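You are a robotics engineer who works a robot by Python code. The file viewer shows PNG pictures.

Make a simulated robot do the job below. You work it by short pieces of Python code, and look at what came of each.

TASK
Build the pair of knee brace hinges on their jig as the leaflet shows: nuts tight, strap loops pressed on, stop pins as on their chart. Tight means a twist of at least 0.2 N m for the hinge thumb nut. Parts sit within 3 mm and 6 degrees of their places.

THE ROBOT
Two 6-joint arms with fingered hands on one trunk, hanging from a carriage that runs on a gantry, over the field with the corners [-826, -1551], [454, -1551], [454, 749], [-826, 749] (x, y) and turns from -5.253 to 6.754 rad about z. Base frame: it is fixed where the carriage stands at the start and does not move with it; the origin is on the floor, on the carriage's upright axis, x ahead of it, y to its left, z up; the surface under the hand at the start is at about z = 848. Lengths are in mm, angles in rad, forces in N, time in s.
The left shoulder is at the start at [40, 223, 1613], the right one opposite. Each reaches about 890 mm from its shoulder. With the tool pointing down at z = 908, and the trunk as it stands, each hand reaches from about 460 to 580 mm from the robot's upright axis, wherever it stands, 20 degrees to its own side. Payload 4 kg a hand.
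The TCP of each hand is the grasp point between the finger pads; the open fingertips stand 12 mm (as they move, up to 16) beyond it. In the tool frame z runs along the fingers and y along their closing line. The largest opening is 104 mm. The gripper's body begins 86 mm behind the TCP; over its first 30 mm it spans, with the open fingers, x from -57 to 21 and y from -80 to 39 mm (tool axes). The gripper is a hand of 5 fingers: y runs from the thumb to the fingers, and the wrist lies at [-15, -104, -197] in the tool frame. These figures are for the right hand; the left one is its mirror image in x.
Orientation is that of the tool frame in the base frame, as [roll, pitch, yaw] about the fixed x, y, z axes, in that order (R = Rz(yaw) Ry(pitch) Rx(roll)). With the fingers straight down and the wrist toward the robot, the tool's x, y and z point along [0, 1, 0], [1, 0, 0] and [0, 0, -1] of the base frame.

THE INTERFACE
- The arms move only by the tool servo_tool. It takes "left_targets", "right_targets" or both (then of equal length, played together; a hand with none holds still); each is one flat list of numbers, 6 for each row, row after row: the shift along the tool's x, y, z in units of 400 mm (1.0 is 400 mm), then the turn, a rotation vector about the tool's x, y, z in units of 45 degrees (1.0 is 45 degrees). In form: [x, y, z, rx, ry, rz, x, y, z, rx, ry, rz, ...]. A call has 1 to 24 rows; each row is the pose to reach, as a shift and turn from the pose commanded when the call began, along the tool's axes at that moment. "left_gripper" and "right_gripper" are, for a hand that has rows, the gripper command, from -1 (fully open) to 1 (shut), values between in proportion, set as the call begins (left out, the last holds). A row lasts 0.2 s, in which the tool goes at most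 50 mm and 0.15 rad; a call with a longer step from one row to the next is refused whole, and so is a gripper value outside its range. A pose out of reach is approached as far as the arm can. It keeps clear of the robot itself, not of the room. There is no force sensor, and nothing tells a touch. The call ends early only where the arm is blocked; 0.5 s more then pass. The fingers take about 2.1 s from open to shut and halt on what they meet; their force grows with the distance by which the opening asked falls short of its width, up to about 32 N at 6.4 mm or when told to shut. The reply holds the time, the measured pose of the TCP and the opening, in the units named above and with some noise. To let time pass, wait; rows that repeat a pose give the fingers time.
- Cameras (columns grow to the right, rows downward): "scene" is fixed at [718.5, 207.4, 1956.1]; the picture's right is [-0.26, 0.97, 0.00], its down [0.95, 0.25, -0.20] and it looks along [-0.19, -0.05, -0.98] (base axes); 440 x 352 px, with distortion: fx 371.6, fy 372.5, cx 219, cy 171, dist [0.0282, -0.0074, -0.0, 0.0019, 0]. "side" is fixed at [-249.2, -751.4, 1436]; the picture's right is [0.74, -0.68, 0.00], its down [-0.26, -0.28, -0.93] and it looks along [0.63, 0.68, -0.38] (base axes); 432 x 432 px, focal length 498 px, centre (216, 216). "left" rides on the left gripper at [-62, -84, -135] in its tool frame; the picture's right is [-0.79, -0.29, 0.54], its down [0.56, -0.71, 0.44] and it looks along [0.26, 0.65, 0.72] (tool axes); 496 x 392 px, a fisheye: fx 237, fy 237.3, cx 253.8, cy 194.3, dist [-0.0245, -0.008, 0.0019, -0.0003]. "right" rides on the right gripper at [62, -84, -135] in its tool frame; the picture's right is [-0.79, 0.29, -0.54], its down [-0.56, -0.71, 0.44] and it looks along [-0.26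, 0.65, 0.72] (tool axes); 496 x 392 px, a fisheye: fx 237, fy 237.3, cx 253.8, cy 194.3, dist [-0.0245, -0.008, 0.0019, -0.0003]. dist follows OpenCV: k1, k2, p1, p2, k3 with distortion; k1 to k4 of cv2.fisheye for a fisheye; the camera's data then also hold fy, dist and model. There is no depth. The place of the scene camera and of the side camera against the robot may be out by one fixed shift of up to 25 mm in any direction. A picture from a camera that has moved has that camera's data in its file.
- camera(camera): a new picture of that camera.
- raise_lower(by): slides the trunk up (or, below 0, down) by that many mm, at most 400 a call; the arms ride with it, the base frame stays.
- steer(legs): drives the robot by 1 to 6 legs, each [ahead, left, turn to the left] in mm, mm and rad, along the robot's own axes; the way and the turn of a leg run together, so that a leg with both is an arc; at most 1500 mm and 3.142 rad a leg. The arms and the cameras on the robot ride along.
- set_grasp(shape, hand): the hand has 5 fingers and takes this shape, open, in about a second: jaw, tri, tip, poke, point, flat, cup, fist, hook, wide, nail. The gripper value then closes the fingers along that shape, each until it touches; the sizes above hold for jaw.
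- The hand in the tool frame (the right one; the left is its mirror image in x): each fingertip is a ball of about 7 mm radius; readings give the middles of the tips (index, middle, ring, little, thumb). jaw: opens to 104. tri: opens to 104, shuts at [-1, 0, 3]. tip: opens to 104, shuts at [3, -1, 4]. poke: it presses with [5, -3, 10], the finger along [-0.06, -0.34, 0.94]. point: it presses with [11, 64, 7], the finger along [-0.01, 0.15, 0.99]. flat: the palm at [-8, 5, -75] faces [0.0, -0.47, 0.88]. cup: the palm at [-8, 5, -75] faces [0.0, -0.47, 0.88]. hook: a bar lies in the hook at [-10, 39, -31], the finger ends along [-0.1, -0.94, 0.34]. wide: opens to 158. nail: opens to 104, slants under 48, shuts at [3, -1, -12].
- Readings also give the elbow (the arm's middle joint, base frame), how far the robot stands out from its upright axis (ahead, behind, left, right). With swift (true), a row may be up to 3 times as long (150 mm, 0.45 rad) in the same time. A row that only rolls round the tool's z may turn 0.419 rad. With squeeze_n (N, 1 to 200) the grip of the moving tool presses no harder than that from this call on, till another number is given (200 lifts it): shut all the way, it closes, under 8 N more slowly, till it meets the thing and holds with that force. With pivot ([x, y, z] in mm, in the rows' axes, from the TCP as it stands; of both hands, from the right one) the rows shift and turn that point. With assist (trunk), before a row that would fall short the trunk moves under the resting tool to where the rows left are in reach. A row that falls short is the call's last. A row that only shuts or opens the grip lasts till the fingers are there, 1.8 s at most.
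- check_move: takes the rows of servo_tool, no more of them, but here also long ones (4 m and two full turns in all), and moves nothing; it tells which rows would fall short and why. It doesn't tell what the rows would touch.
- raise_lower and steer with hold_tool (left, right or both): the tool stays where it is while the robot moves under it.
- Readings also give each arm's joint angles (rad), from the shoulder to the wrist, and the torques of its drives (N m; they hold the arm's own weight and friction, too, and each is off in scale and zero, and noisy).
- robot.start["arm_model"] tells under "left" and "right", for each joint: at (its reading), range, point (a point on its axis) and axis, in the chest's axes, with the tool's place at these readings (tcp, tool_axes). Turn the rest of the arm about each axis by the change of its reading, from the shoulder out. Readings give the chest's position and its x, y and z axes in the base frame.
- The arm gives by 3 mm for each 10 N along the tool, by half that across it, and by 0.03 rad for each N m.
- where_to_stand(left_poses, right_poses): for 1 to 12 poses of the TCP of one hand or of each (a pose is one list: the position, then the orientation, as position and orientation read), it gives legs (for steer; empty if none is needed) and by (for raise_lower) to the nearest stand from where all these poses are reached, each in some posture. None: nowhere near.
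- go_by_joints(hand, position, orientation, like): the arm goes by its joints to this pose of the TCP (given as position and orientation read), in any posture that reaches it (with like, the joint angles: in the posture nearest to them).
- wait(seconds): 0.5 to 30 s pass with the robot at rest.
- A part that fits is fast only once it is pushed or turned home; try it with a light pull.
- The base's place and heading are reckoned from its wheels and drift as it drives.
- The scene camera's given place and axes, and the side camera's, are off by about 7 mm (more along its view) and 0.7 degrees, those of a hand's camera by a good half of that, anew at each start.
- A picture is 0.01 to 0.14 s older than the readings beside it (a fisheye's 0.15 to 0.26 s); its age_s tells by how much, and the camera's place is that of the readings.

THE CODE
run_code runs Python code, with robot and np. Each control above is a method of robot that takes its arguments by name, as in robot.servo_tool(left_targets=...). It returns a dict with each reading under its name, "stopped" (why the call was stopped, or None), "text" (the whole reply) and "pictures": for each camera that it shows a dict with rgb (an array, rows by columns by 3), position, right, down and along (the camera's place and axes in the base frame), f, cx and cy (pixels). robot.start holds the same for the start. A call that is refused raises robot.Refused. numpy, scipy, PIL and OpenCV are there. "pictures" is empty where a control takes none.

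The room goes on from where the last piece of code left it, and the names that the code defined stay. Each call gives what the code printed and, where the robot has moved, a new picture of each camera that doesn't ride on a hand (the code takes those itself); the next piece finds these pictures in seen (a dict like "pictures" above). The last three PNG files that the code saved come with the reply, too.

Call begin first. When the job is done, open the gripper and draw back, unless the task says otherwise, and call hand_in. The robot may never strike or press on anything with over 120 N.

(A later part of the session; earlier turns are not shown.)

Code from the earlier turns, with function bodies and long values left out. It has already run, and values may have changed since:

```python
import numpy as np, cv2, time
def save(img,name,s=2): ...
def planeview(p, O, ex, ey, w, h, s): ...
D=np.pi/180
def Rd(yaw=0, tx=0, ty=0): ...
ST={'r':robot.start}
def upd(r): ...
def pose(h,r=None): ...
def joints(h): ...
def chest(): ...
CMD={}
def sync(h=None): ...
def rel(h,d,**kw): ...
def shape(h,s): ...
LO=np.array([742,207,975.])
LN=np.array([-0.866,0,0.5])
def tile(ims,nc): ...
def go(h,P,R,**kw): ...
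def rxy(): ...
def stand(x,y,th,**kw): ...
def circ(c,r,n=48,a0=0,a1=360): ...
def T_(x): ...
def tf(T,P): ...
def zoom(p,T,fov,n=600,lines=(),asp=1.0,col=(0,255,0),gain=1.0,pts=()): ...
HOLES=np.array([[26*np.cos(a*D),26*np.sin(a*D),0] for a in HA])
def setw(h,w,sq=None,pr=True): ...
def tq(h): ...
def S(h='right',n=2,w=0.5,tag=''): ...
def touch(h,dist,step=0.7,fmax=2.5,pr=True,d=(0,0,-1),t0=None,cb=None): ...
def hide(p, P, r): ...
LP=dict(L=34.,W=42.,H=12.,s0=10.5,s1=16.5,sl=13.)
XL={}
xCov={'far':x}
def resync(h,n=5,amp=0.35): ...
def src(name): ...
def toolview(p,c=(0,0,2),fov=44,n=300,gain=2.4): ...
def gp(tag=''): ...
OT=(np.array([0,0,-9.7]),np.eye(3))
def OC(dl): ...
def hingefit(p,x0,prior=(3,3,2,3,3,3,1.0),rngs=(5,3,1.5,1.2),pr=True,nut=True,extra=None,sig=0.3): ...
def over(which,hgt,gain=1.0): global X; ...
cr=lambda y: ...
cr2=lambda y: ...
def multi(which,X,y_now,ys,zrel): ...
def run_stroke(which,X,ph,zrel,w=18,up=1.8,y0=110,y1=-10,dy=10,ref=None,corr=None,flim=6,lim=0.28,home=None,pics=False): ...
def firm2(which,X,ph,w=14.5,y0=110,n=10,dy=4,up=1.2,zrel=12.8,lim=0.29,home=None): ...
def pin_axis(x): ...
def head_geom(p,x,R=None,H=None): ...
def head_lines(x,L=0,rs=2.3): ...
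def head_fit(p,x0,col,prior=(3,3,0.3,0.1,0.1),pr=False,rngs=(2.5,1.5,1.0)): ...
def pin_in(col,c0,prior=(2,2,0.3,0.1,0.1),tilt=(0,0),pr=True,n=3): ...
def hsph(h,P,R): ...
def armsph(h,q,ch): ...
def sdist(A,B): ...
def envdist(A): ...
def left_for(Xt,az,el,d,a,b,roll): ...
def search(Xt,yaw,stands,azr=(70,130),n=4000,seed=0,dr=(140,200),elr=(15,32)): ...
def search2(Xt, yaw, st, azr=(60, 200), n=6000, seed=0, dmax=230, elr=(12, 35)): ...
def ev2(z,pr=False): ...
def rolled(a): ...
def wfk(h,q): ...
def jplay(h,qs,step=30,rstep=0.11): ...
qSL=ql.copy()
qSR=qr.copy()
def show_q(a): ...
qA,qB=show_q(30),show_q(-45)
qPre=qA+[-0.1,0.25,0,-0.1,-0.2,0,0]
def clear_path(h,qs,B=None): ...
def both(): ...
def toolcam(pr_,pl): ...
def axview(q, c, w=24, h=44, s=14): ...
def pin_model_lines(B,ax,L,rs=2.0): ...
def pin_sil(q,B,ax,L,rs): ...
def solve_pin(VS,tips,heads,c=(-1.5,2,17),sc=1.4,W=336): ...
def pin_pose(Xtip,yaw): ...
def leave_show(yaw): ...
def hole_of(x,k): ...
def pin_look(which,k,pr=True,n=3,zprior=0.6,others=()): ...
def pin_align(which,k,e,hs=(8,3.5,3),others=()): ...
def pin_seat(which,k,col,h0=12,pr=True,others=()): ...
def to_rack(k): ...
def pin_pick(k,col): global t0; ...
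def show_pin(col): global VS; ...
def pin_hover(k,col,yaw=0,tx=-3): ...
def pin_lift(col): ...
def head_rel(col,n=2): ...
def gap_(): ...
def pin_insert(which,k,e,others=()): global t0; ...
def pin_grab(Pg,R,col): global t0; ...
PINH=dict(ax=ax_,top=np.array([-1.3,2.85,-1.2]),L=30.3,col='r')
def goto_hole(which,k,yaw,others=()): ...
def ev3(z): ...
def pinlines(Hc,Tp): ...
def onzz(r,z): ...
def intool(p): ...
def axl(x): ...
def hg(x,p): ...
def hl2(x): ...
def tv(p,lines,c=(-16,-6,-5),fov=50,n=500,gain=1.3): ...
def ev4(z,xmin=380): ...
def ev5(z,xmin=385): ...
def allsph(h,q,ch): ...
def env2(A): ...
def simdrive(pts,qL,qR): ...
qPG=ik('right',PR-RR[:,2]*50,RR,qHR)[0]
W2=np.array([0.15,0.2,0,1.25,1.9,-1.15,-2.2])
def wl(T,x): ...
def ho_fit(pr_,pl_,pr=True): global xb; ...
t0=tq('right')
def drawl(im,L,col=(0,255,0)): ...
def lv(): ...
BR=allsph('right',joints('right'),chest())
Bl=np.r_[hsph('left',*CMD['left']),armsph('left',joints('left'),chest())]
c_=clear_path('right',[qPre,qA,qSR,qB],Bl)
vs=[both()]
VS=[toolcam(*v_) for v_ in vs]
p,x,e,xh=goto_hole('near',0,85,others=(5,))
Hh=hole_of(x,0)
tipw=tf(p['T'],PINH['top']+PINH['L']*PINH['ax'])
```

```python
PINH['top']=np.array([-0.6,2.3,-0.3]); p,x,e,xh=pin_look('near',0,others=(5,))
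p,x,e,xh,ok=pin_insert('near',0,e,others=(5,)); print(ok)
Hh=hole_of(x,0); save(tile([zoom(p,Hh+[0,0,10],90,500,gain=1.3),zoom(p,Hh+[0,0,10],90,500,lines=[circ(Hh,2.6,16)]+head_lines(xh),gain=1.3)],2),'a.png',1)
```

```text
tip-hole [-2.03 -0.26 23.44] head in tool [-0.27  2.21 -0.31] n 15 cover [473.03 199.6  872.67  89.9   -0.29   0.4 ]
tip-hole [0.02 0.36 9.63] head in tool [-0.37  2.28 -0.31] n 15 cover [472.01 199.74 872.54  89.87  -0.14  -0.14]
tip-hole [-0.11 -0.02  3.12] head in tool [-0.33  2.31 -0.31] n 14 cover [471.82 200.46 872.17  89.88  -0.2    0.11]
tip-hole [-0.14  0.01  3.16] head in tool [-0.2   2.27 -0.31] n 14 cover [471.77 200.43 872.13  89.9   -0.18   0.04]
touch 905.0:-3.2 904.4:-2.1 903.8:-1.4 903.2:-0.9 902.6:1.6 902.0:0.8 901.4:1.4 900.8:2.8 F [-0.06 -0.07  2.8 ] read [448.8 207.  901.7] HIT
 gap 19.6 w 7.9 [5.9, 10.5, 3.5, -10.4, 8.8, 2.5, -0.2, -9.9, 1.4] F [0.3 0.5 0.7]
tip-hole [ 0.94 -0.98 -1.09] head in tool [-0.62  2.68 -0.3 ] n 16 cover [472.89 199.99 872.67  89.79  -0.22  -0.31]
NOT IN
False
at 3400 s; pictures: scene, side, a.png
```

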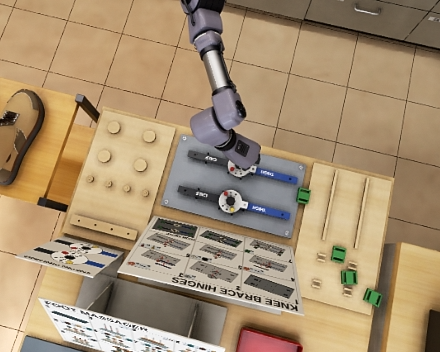

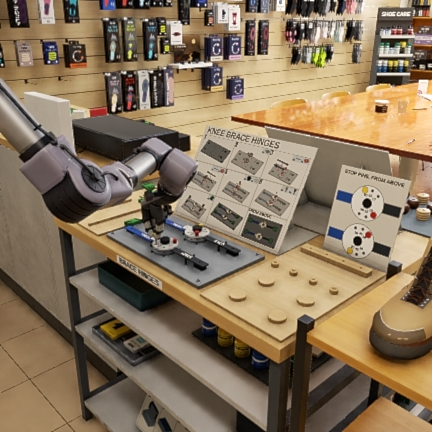

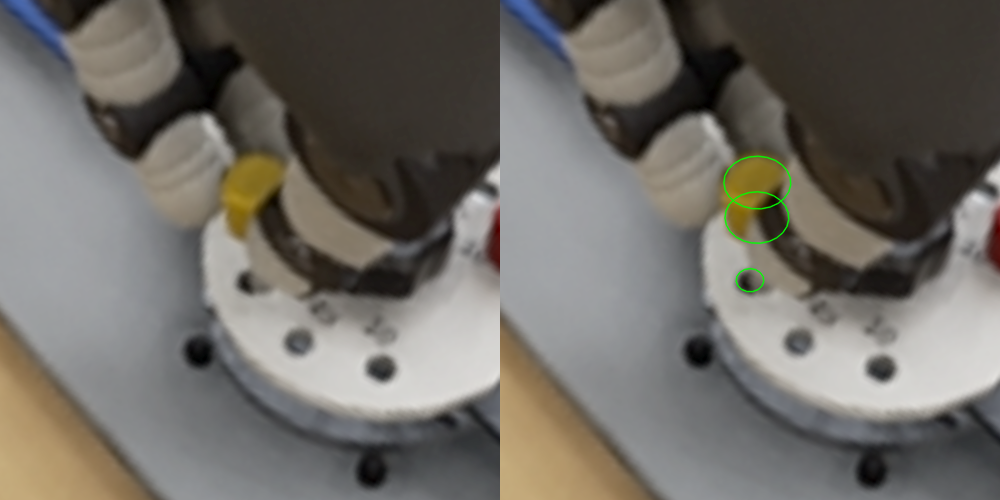

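```python
rel('right',[0,0,6],step=2,verbose=False); gp(); p,x,e,xh=pin_look('near',0,others=(5,)); 
rel('right',[0,0,70],step=12,verbose=False); stand(-100,200,rxy()[2])
Bl=np.r_[hsph('left',*CMD['left']),armsph('left',joints('left'),chest())]; c_=clear_path('right',[qPre,qA,qSR,qB],Bl); print(c_); assert c_[0]>=28 and c_[1]>20
jplay('right',[qPre,qA]); vs=[both()]; jplay('right',[qSR]); vs.append(both()); jplay('right',[qB]); vs.append(both())
VS=[toolcam(*v_) for v_ in vs]; save(tile([axview(q,[-1.5,2,17])[0] for q in VS],3),'a.png',1.4); gp()
```

```text
gap 19.4 w 7.5 [5.9, 10.5, 3.5, -9.7, 8.4, 4.2, 0.1, -10.0, 1.5] F [ 0.8  0.7 -2.4]
tip-hole [ 0.69 -1.2   4.28] head in tool [-0.45  2.46 -0.31] n 16 cover [472.82 200.97 872.89  89.9   -0.22   0.13]
drive None [-100.5, 201.8, 0.527] [-102.1, 200.9, 1421.5]
(37, 71)
rows 19 min z 977
right [-0.05  0.    0.    2.34  1.85 -1.16 -1.42] [ 224.4  398.4 1276.6]
rows 5 min z 1275
right [ 0.11  0.07  0.    2.29  1.87 -1.39 -1.73] [ 225.9  395.8 1276.9]
rows 8 min z 1276
right [ 0.29 -0.02  0.    2.36  1.67 -1.84 -2.12] [ 227.1  398.5 1277.5]
 gap 19.9 w 7.9 [6.8, 10.8, 4.0, -10.4, 9.0, 3.3, 0.1, -10.0, 1.5] F [ 13.  -29.6   5.4]
at 3415 s; pictures: scene, side, a.png
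```

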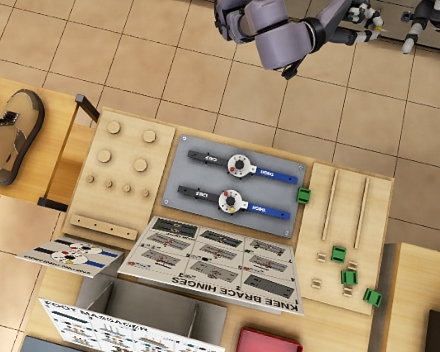

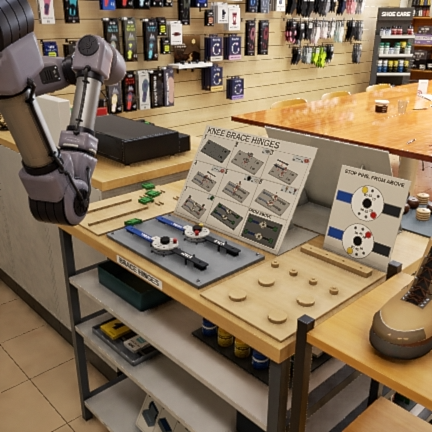

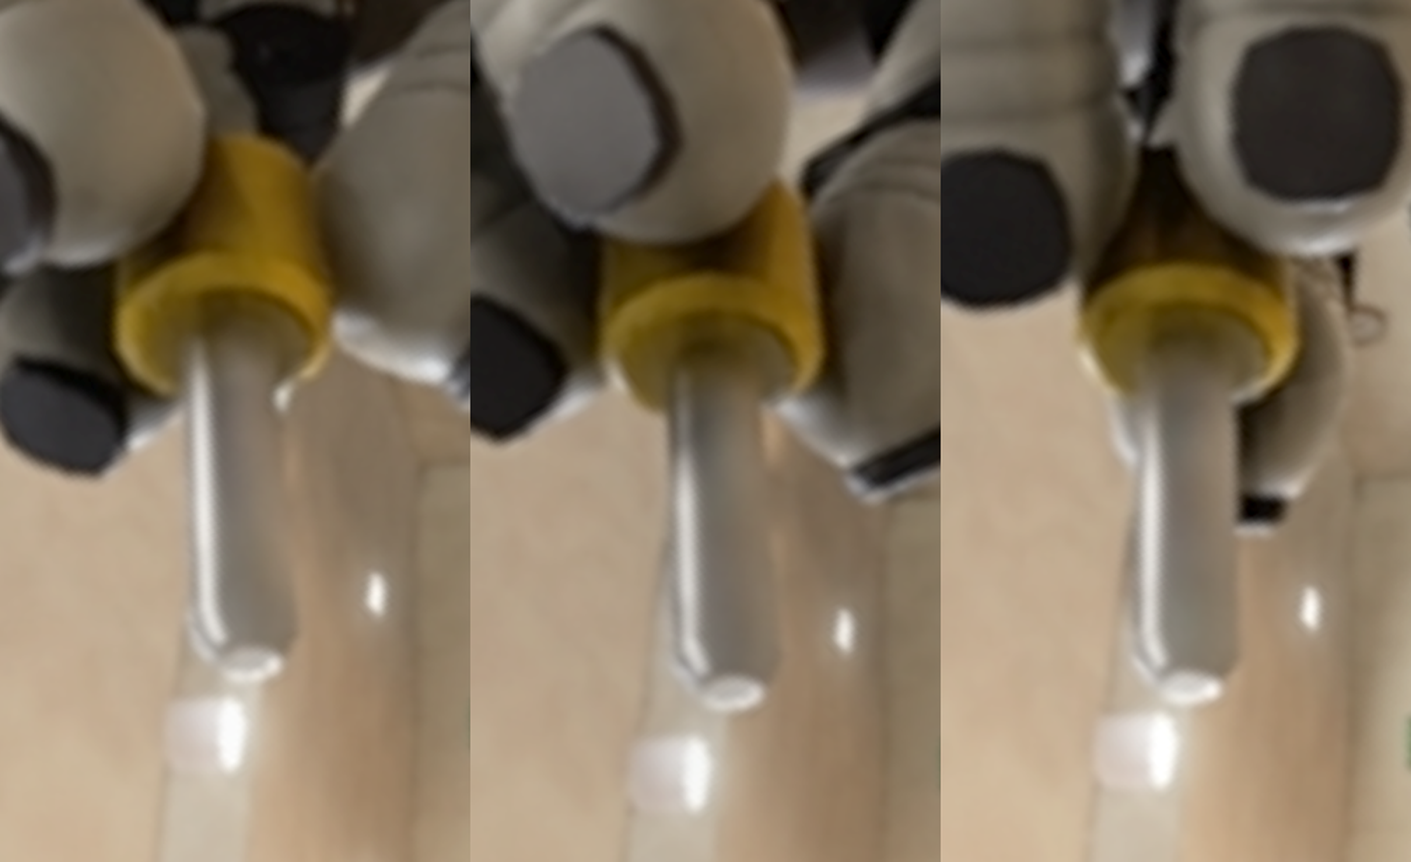

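```python
B,Tp_,ax=solve_pin(VS,[(248,662),(731,692),(1190,687)],[(225,328),(712,346),(1188,340)])
PINH.update(ax=ax,top=np.array([-0.6,2.4,-0.3]),L=30.5)
p,x,e,xh=goto_hole('near',0,85,others=(5,)); gp()
```

```text
B [-0.88  2.46 10.84] tip [-1.01  1.29 31.49] L 20.68 axis [-0.01 -0.06  1.  ] res [[0.07, 0.26, 0.15, 0.36], [-0.0, -0.31, -0.33, -0.55], [0.0, 0.04, -0.1, -0.14]]
drive None [-141.4, 202.0, 0.532] [-140.8, 200.8, 1420.8]
[ 0.02  0.79  0.    1.75  1.32 -1.25 -0.88] 2.9805875464498273e-13 0.7553597646167423
(37, 74)
rows 30 min z 980
right [ 0.02  0.78  0.    1.74  1.32 -1.25 -0.89] [449.1  84.8 979.9]
drive None [-138.9, 329.7, 0.53] [-140.6, 329.0, 1422.2]
resync [-0.43 -0.34  0.32] [-0.14 -0.3   0.03]
(np.float32(273.66266), np.float64(-1.0), np.float64(0.5), 0) [True, True, True, True, True, False]
tip-hole [ 1.24 -1.01 24.65] head in tool [ 0.31  2.2  -0.31] n 16 cover [472.08 198.99 872.52  89.84  -0.2    0.34]
 gap 20.4 w 7.5 [6.8, 10.8, 4.0, -10.4, 8.9, 4.0, 0.4, -10.5, 2.0] F [ 0.3  0.8 -2.5]
at 3431 s; pictures: scene, side
```

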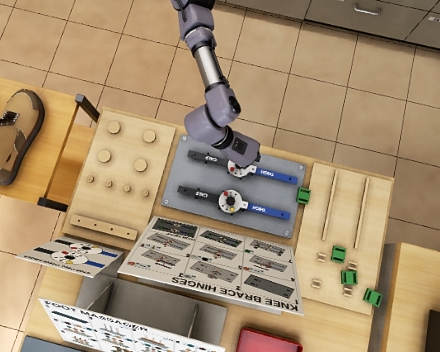

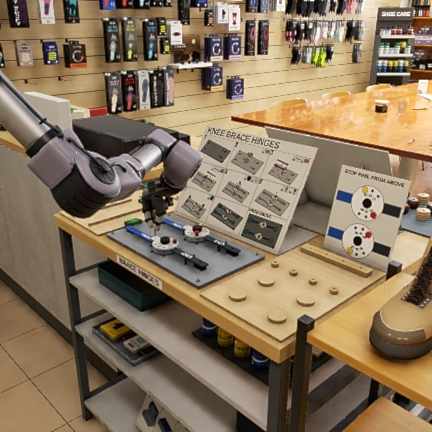

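```python
PINH['top']=np.array([-0.4,2.8,0.7]); p,x,e,xh=pin_look('near',0,others=(5,))
p,x,e,xh,ok=pin_insert('near',0,e,others=(5,)); print(ok)
Hh=hole_of(x,0); save(tile([zoom(p,Hh+[0,0,10],90,500,gain=1.3),zoom(p,Hh+[0,0,10],90,500,lines=[circ(Hh,2.6,16)]+head_lines(xh),gain=1.3)],2),'a.png',1)
```

```text
tip-hole [ 1.07 -0.56 23.66] head in tool [-0.2   2.98  0.71] n 17 cover [472.08 198.93 872.5   89.82  -0.21   0.4 ]
tip-hole [ 0.82 -0.65  8.21] head in tool [-0.31  3.16  0.72] n 16 cover [472.54 200.17 872.95  90.    -0.09   0.11]
tip-hole [-1.62 -0.16  3.28] head in tool [-0.26  3.    0.71] n 15 cover [472.21 199.6  872.85  89.98  -0.06   0.01]
tip-hole [-0.64 -0.07  3.38] head in tool [-0.31  2.96  0.7 ] n 16 cover [472.96 200.46 872.95  89.92  -0.11  -0.04]
touch 906.6:-1.1 906.0:-0.5 905.4:1.2 904.8:1.2 904.2:-2.0 903.6:0.8 903.0:0.7 902.4:0.4 901.8:1.9 901.2:1.5 900.6:0.5 900.0:0.8 899.4:0.8 898.8:0.2 898.2:-1.2 897.6:0.9 897.0:2.0 F [-0.09 -1.27  1.99] read [447.3 208.5 895.7] 
 gap 20.7 w 7.9 [5.9, 10.9, 4.4, -10.4, 8.9, 4.0, -0.3, -10.8, 1.2] F [-0.1 -1.1  1.8]
tip-hole [-0.2  -0.15 -7.43] head in tool [-0.25  2.98  0.71] n 17 cover [472.63 200.31 871.93  89.86  -0.25   0.15]
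touch 896.4:-0.6 895.8:-1.1 895.2:-2.0 894.6:-0.8 894.0:-1.2 893.4:-1.4 892.8:-0.6 892.2:-0.1 891.6:-0.7 891.0:1.1 890.4:-0.5 F [ 0.16 -0.09 -0.51] read [448.5 208.5 891.6] 
 gap 20.7 w 7.9 [5.9, 10.9, 4.4, -10.4, 8.9, 4.0, -0.3, -10.8, 1.2] F [ 0.4 -0.2 -0.2]
tip-hole [  0.39   0.68 -13.21] head in tool [0.31 2.88 0.71] n 16 cover [473.   199.34 873.05  89.86  -0.14   0.06]
 gap 30.8 w 14.3 [7.3, 15.3, 4.0, -10.4, 15.0, 3.2, -0.1, -15.6, 2.8] F [ 0.6 -0.2 -0.2]
head above hole [-0.29  0.05 11.01] score 0.13 n 24 cover [472.23 200.84 872.99  89.97  -0.1    0.25]
True
at 3456 s; pictures: scene, side, a.png
```

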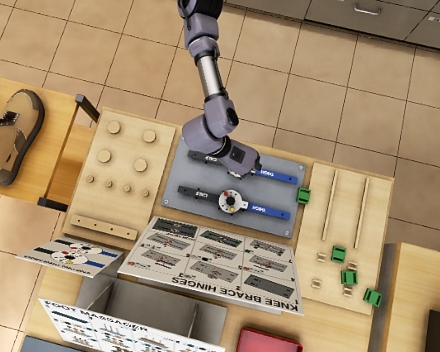

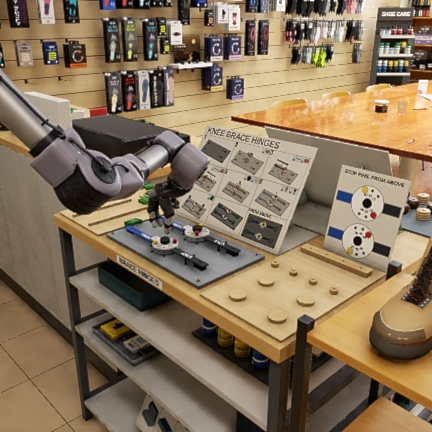

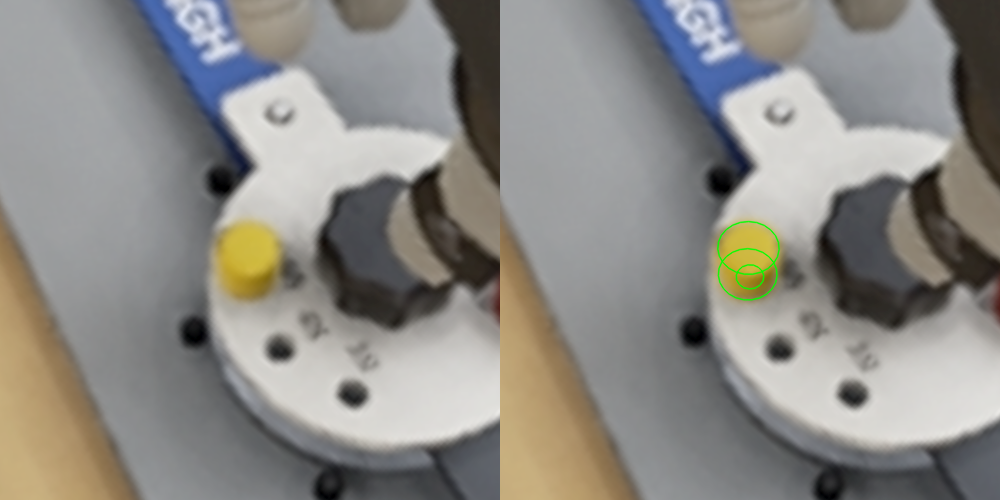

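```python
rel('right',[0,0,15],verbose=False); r=shape('right','poke'); p=S('right',3)
print(pose('right')[0]); save(tile([toolview(p,(0,-3,-5),110,500,1.5),zoom(p,Hh+[0,0,10],110,500,gain=1.3)],2),'a.png',1); src('force'); src('tq')
```

```text
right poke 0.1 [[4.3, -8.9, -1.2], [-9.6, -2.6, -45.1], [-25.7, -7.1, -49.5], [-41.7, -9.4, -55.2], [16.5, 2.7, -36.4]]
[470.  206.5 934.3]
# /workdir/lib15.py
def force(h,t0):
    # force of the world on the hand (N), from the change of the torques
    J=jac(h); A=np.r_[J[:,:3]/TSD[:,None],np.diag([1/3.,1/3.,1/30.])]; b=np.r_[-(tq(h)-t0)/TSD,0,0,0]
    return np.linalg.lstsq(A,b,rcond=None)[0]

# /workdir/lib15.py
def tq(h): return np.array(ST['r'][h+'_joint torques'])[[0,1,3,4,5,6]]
at 3459 s; pictures: scene, side, a.png
```

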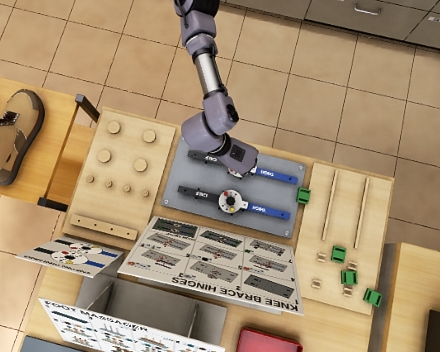

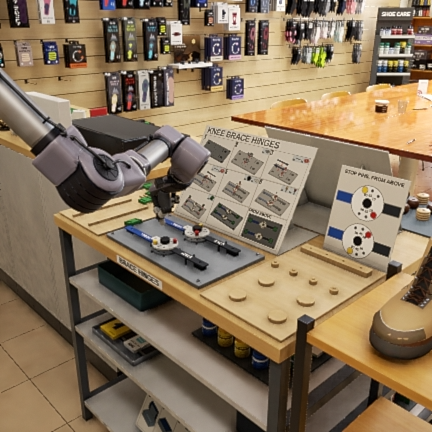

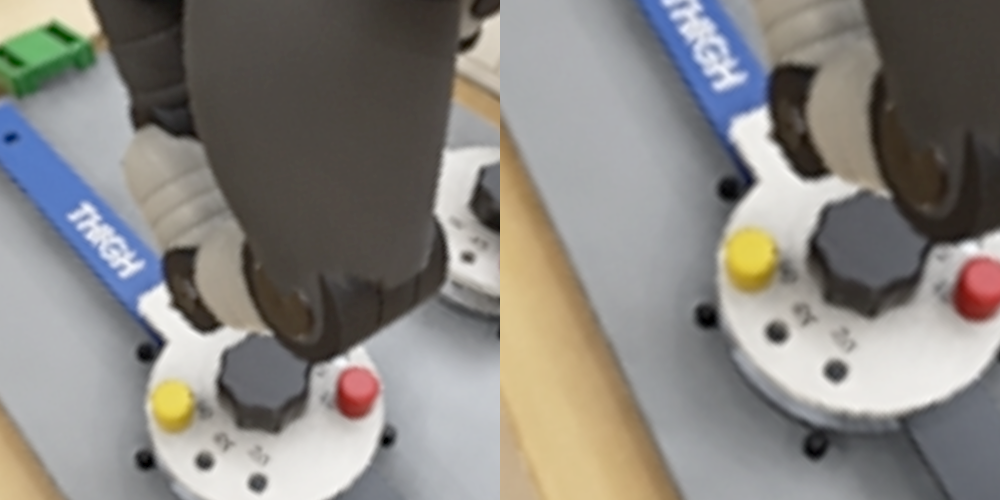

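```python
r=shape('right','point'); p=S('right',3)
print(pose('right')[0]); tp=np.array(r['right_fingertips']); save(tile([toolview(p,(5,40,-5),130,500,1.5),toolview(p,tp[0],40,500,1.5)],2),'a.png',1)
```

```text
right point 0.1 [[11.5, 65.3, -1.4], [-9.5, -6.7, -54.7], [-25.5, -10.5, -56.3], [-42.2, -12.3, -62.0], [20.6, 32.7, -28.0]]
[470.  206.5 934.3]
at 3461 s; pictures: scene, side, a.png
```

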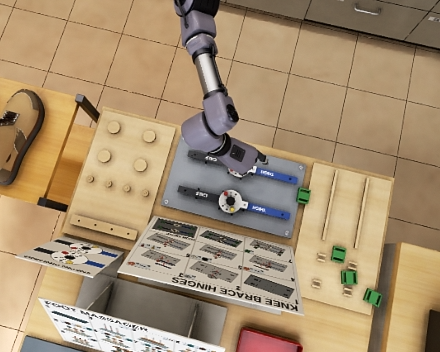

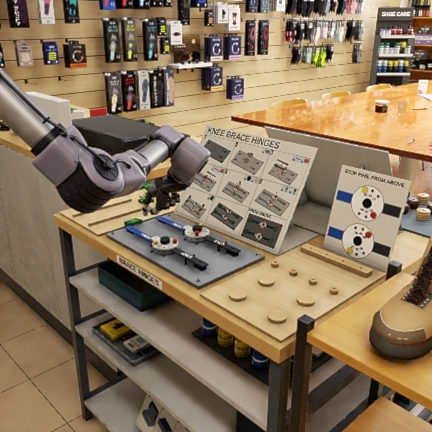

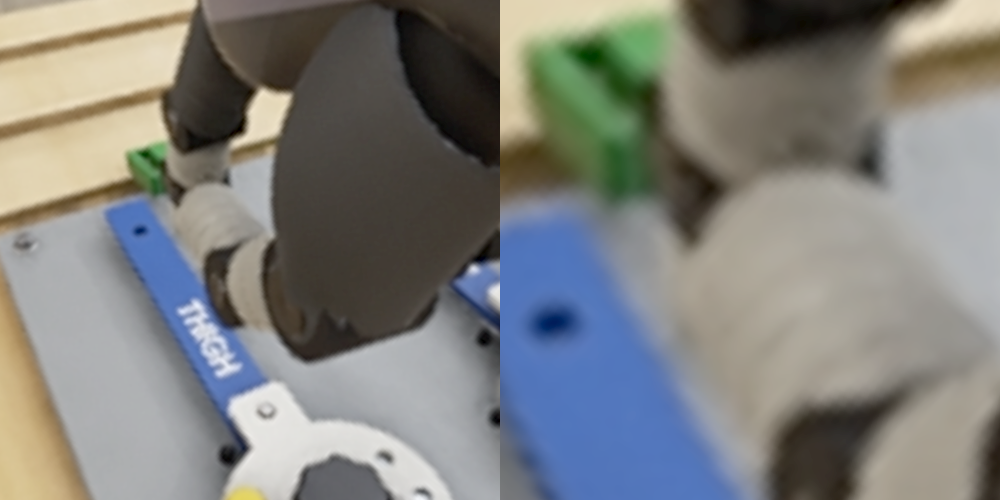

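```python
print(np.round(tf(T_(xCov['near']),HOLES)-np.r_[xCov['near'][:2],872.5],1))
TIP=np.array([11.3,64.5,7.0])
def cover_now(which,others):
    p=S('right',3); x0=np.r_[xCov[which][:2],872.5,xCov[which][3],0,0]
    def ex(q):
        for j in others: hide(q,tf(T_(x0),[HOLES[j]+[0,0,3],HOLES[j]+[0,0,9]]),8)
    x=hingefit(p,x0,prior=(4,4,.6,2,.5,.5,1),extra=ex,pr=False,rngs=(3,1.5,1.2)); return p,x
def press_pin(which,k,yaw,others,fm=9):
    global t0
    R=Rd(yaw); Hh=hole_of(xCov[which],k)
    go('right',Hh+[0,0,32]-R@TIP,R,step=20,verbose=False); resync('right')
    p,x=cover_now(which,others); e=tf(p['T'],TIP)-hole_of(x,k); print('cover',x[:6],'tip-hole',e)
    if np.hypot(*e[:2])>5: return p,x
    rel('right',[-e[0],-e[1],16-e[2]],step=6,verbose=False); t0=tq('right')
    hit=touch('right',13,0.7,fm,t0=t0); print(np.array(ST['r']['right_fingertips'])[0],'tip z',tf(pose('right'),TIP)[2]-x[2])
    p=S('right',1); rel('right',[0,0,30],step=5,verbose=False); return p,x
p,x=press_pin('near',0,85,(0,5))
p2,x2,xh=pin_seat('near',0,'y',others=(5,)); Hh=hole_of(x2,0)
save(tile([zoom(p,Hh+[0,0,10],110,500,gain=1.3),zoom(p2,Hh+[0,0,10],90,500,lines=[circ(Hh,2.6,16)]+head_lines(xh),gain=1.3)],2),'a.png',1)
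```

```text
[[-23.6  10.9   0. ]
 [-25.6  -4.7   0. ]
 [-18.3 -18.5   0. ]
 [ 23.5  11.1   0. ]
 [ 25.6  -4.4   0. ]
 [ 18.5 -18.3   0. ]]
resync [-0.15  0.03  0.17] [-0.04  0.12  0.04]
cover [472.19 199.72 873.03  89.78  -0.29  -0.19] tip-hole [-0.1  -0.5  31.67]
touch 895.3:-1.7 894.6:-1.0 893.9:-2.9 893.2:-1.1 892.5:-3.1 891.8:-2.2 891.1:-1.6 890.4:-1.3 889.7:0.8 889.0:-1.1 888.3:1.7 887.6:0.7 886.9:1.9 886.2:2.5 885.5:6.6 884.8:4.3 884.1:6.7 883.4:9.4 F [-0.8   0.88  9.41] read [455.9 145.9 887.3] HIT
[12.7 63.7 -0.9] tip z 8.623359633361133
head above hole [ 0.18 -0.02 11.12] score 0.50 n 17 cover [473.37 201.07 872.74  89.8   -0.32  -0.23]
at 3477 s; pictures: scene, side, a.png
```

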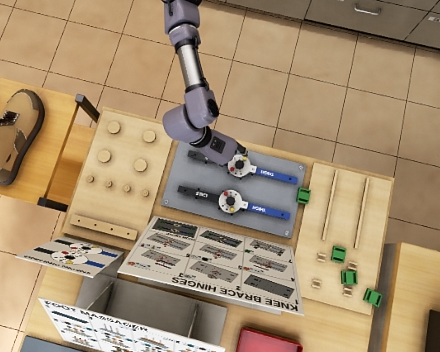

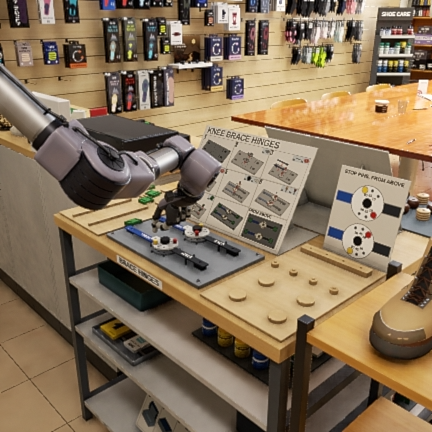

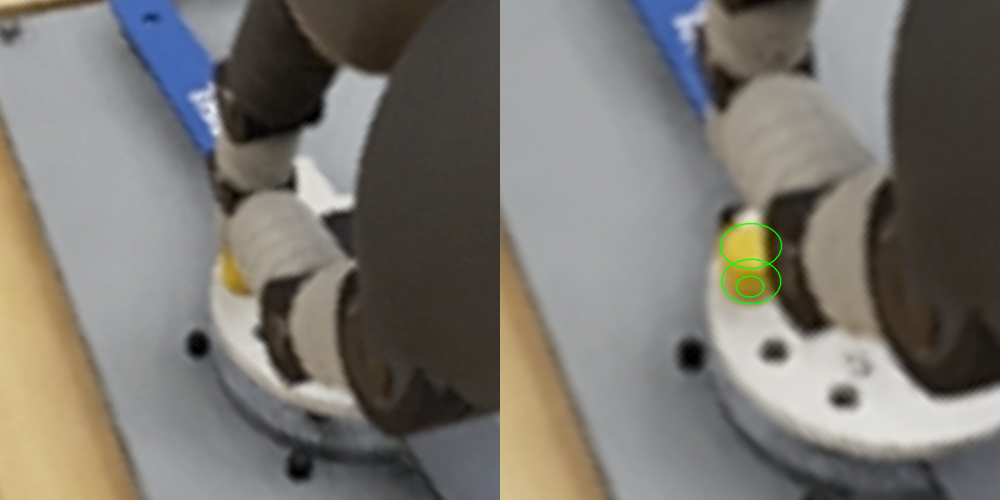

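```python
def press_pin(which,k,yaw,others,fm=15):
    global t0
    R=Rd(yaw); Hh=hole_of(xCov[which],k)
    go('right',Hh+[0,0,34]-R@TIP,R,step=20,verbose=False); resync('right')
    p,x=cover_now(which,others); e=tf(p['T'],TIP)-hole_of(x,k); print('cover',x[:6],'tip-hole',e)
    if np.hypot(*e[:2])>5: return p,x
    rel('right',[-e[0],-e[1],15-e[2]],step=6,verbose=False); t0=tq('right')
    hit=touch('right',17,1.0,fm,t0=t0); print(np.array(ST['r']['right_fingertips'])[0],'tip z',tf(pose('right'),TIP)[2]-x[2])
    p=S('right',1); rel('right',[0,0,34],step=5,verbose=False); return p,x
p,x=press_pin('near',0,85,(0,5)); ims=[zoom(p,np.r_[x[:2],880],110,500,gain=1.3)]
p,x=press_pin('near',5,70,(0,5)); ims+=[zoom(p,np.r_[x[:2],880],110,500,gain=1.3)]
save(tile(ims,2),'a.png',1)
```

```text
resync [ 0.66  1.23 -0.2 ] [0.05 0.23 0.04]
cover [473.37 200.94 872.57  89.84  -0.25  -0.25] tip-hole [-0.01 -0.93 33.59]
touch 893.7:-0.1 892.7:0.3 891.7:-0.7 890.7:-1.0 889.7:-0.3 888.7:-0.8 887.7:3.6 886.7:6.0 885.7:4.5 884.7:5.0 883.7:9.8 882.7:10.9 881.7:10.4 880.7:13.6 879.7:11.9 878.7:14.1 877.7:16.2 F [-2.81  0.57 16.19] read [456.9 146.7 885.7] HIT
[12.8 64.5 -0.2] tip z 8.375000707965341
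resync [-1.04 -1.13  0.39] [0.33 0.09 0.14]
cover [473.07 197.94 873.27  89.94  -0.23   0.02] tip-hole [ 0.13 -0.99 33.82]
touch 894.1:0.2 893.1:2.1 892.1:-0.3 891.1:0.6 890.1:0.9 889.1:3.3 888.1:4.0 887.1:5.1 886.1:6.7 885.1:10.7 884.1:11.7 883.1:11.2 882.1:14.4 881.1:11.9 880.1:15.0 F [-1.92  1.37 15.02] read [480.6 117.  886.7] HIT
[12.4 63.1 -0.8] tip z 8.243637250797292
at 3508 s; pictures: scene, side, a.png
```

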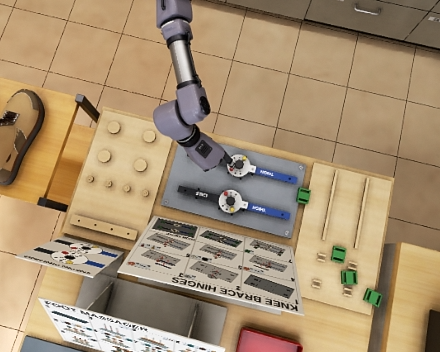

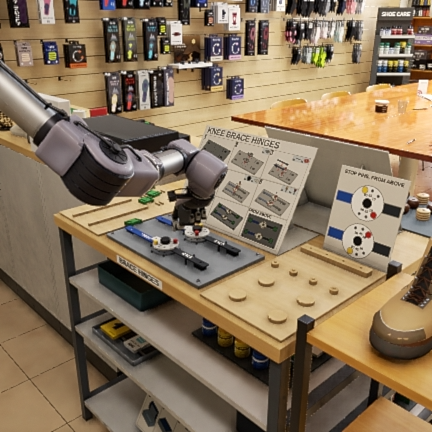

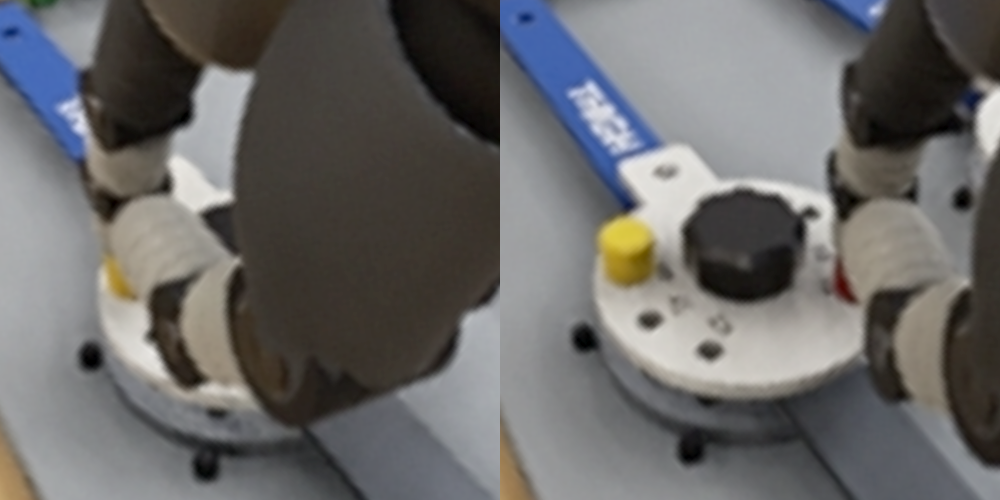

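```python
rel('right',[0,0,15],verbose=False); a=rxy(); stand(a[0]+112,a[1]-20,a[2]); xCov['far'][:2]=[584.7,200.3]
p,x=press_pin('far',3,75,(2,3)); ims=[zoom(p,np.r_[x[:2],880],110,500,gain=1.3)]; xCov['far'][:2]=x[:2]
p,x=press_pin('far',2,95,(2,3)); ims+=[zoom(p,np.r_[x[:2],880],110,500,gain=1.3)]
save(tile(ims,2),'a.png',1)
```

```text
drive None [-27.3, 310.9, 0.532] [-27.3, 311.2, 1422.9]
resync [-0.61  0.63 -0.71] [-0.01  0.02 -0.27]
cover [583.76 200.51 873.38  90.48  -0.19  -0.01] tip-hole [ 1.18  0.43 33.  ]
touch 893.8:-0.1 892.8:0.6 891.8:-0.1 890.8:-0.9 889.8:-0.6 888.8:1.0 887.8:0.3 886.8:1.7 885.8:2.6 884.8:6.0 883.8:6.2 882.8:5.8 881.8:9.5 880.8:11.2 879.8:11.2 878.8:12.0 877.8:15.3 F [-2.42  2.96 15.29] read [603.1 147.3 884.7] HIT
[11.3 62.6 -0.4] tip z 6.449799198951382
resync [-0.36 -0.08 -0.56] [0.14 0.07 0.36]
cover [583.29 199.82 873.15  90.55  -0.15  -0.65] tip-hole [-0.25  0.93 33.26]
touch 893.7:-0.6 892.7:1.1 891.7:0.3 890.7:-0.7 889.7:0.6 888.7:0.9 887.7:1.5 886.7:3.9 885.7:4.4 884.7:6.1 883.7:8.4 882.7:9.5 881.7:10.6 880.7:12.5 879.7:12.3 878.7:12.5 877.7:17.2 F [-3.14  1.12 17.16] read [585.2 118.8 886.2] HIT
[11.7 63.4 -0.1] tip z 8.046512391823626
at 3543 s; pictures: scene, side, a.png
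```

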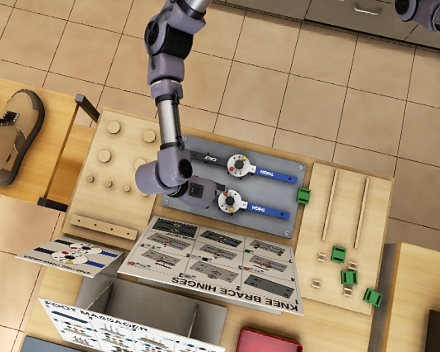

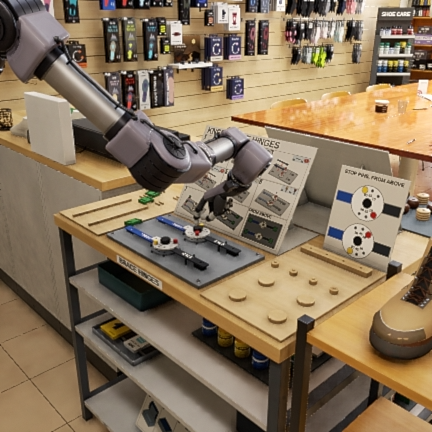

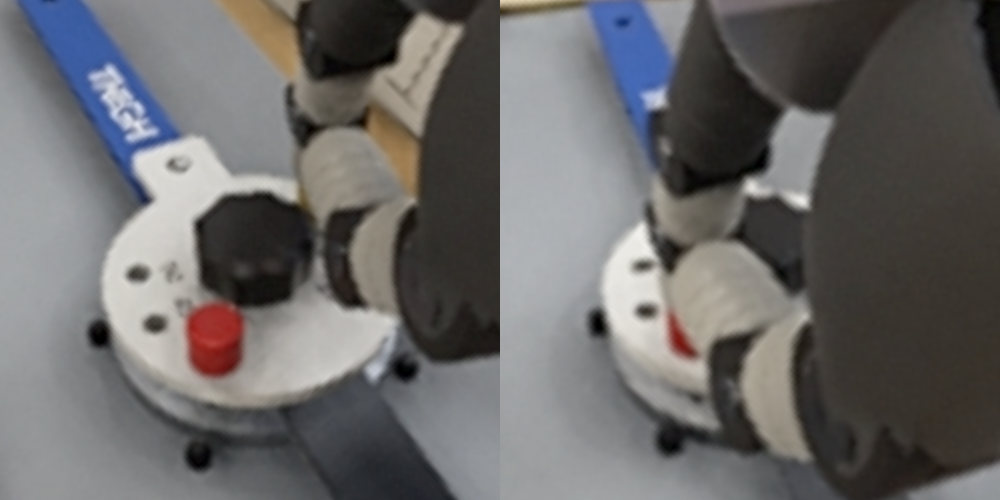

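```python
rel('right',[0,0,10],verbose=False); shape('right','tri'); setw('right',80,sq=200,pr=False)
go('right',[590,215,930],Rd(80),verbose=False)
p,x,xh=pin_seat('far',3,'y',others=(2,)); p,x,xh2=pin_seat('far',2,'r',others=(3,))
save(tile([zoom(p,np.r_[x[:2],878],100,500,gain=1.3),zoom(p,np.r_[x[:2],878],100,500,lines=head_lines(xh)+head_lines(xh2),gain=1.3)],2),'a.png',1)
for n in ['loopfit','loop_lines','barfit2','blines','survey','hlines','hingefit','nestT','T_','X6']:
    print('#####',n); src(n)
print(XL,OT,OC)
```

```text
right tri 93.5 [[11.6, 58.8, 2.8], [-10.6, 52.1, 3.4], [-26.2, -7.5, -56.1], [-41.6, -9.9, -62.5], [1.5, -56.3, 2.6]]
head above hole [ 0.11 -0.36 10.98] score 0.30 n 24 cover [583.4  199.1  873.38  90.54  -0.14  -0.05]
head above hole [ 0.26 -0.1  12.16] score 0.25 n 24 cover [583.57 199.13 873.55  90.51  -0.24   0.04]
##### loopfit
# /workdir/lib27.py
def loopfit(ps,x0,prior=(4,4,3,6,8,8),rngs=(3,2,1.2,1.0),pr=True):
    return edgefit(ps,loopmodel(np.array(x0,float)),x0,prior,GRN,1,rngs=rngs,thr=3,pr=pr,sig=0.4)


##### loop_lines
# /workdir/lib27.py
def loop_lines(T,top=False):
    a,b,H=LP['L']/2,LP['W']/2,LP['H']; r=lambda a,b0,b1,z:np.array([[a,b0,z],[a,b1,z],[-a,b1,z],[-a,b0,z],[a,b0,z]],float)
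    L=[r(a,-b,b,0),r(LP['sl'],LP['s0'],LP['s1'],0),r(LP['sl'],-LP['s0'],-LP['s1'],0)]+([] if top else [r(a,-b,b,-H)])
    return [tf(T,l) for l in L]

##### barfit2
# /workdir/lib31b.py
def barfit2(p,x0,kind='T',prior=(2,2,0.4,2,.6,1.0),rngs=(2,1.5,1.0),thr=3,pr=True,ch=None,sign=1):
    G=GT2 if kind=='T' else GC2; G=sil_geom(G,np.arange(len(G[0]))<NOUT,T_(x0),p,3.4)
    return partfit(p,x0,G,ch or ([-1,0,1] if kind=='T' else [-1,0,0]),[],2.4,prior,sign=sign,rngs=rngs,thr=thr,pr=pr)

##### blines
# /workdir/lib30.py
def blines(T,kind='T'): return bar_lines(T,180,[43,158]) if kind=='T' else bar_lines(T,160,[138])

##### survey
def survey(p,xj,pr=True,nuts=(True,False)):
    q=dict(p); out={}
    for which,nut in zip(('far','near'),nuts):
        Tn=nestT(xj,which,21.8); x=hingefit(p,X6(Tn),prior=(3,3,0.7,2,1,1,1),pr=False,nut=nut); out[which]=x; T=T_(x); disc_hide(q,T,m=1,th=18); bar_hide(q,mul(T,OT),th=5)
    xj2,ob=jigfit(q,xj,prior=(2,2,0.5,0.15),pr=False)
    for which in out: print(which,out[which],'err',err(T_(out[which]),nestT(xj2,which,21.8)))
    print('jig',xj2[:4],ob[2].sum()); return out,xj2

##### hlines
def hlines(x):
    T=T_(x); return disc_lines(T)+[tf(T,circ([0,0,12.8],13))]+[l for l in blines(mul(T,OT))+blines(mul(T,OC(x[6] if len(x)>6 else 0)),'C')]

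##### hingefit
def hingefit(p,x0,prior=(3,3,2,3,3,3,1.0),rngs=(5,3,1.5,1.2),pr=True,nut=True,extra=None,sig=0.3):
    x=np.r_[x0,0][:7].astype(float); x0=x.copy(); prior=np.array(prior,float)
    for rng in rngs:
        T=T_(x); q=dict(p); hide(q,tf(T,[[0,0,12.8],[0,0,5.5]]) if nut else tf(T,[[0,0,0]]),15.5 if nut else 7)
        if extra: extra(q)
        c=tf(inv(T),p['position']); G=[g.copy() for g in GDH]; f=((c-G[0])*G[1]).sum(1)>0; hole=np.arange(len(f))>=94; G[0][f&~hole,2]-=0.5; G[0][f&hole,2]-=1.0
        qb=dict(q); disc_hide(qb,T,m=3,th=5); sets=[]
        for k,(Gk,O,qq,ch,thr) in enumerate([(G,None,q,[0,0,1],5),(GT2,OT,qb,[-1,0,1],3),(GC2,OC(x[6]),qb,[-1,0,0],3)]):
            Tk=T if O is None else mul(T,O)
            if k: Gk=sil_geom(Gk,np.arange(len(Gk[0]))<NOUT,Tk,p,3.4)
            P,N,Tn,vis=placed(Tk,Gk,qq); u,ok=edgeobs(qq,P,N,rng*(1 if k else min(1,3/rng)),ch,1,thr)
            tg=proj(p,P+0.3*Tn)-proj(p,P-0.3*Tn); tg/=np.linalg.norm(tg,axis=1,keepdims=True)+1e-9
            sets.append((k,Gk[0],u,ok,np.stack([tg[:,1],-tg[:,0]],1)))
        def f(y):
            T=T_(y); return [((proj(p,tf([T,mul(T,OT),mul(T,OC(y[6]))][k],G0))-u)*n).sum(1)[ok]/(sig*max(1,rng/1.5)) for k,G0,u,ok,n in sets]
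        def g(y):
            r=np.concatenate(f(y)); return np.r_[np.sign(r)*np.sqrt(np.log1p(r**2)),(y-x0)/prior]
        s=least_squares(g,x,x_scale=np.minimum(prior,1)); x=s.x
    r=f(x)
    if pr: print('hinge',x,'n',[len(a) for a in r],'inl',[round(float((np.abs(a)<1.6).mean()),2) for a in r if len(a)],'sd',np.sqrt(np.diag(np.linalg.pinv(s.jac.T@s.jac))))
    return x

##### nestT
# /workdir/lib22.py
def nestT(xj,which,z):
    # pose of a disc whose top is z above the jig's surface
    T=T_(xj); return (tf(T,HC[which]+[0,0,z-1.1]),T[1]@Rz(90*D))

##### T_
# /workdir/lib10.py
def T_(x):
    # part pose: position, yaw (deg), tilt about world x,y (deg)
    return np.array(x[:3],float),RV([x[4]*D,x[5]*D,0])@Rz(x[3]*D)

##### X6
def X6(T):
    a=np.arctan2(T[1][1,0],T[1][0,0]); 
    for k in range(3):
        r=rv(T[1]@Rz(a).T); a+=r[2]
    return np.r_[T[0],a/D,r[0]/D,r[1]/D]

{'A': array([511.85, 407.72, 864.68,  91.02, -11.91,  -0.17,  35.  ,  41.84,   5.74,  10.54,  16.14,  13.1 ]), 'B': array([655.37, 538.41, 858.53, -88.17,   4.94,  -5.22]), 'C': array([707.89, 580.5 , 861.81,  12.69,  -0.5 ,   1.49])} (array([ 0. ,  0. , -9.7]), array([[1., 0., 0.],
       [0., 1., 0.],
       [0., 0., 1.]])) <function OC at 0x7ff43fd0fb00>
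at 3548 s; pictures: scene, side, a.png
```

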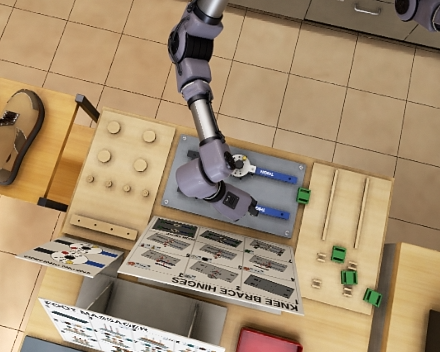

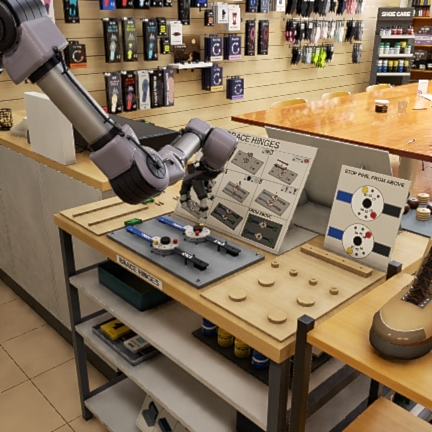

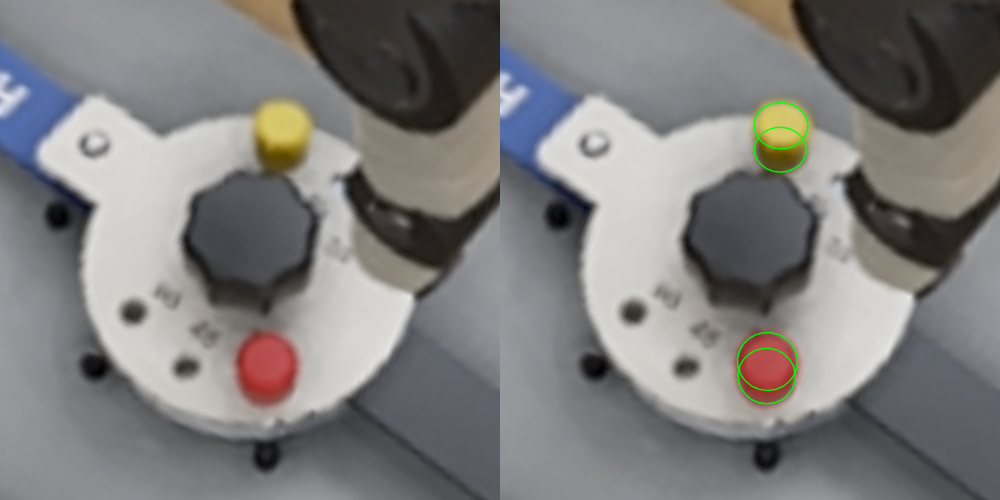

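```python
go('right',[600,230,1000],Rd(10,15),verbose=False); p=S('right',4)
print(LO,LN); ey=np.array([667-817,0,845-1104.]); ey/=np.linalg.norm(ey)
im=planeview(p,[742,209,974.5],[0,-1,0],ey,430,310,3.2); save(im,'a.png',1)
src('loopmodel'); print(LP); src('grasp_pose'); src('aim'); src('togo')
```

```text
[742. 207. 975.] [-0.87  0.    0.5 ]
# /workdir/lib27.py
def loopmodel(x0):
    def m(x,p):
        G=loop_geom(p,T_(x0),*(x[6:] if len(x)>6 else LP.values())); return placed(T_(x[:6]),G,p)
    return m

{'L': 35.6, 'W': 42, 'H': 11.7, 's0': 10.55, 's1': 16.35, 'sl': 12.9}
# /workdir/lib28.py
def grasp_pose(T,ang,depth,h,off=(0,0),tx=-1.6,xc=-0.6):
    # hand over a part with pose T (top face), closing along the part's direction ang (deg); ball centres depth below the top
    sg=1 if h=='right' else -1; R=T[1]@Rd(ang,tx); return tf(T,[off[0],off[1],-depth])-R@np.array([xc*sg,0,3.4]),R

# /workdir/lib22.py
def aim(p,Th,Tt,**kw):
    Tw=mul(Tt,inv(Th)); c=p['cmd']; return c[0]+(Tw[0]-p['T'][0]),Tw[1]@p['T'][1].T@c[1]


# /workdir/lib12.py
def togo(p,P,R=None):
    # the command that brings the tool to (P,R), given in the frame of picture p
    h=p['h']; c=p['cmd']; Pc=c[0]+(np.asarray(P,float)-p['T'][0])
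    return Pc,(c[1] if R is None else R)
at 3552 s; pictures: scene, side, a.png
```

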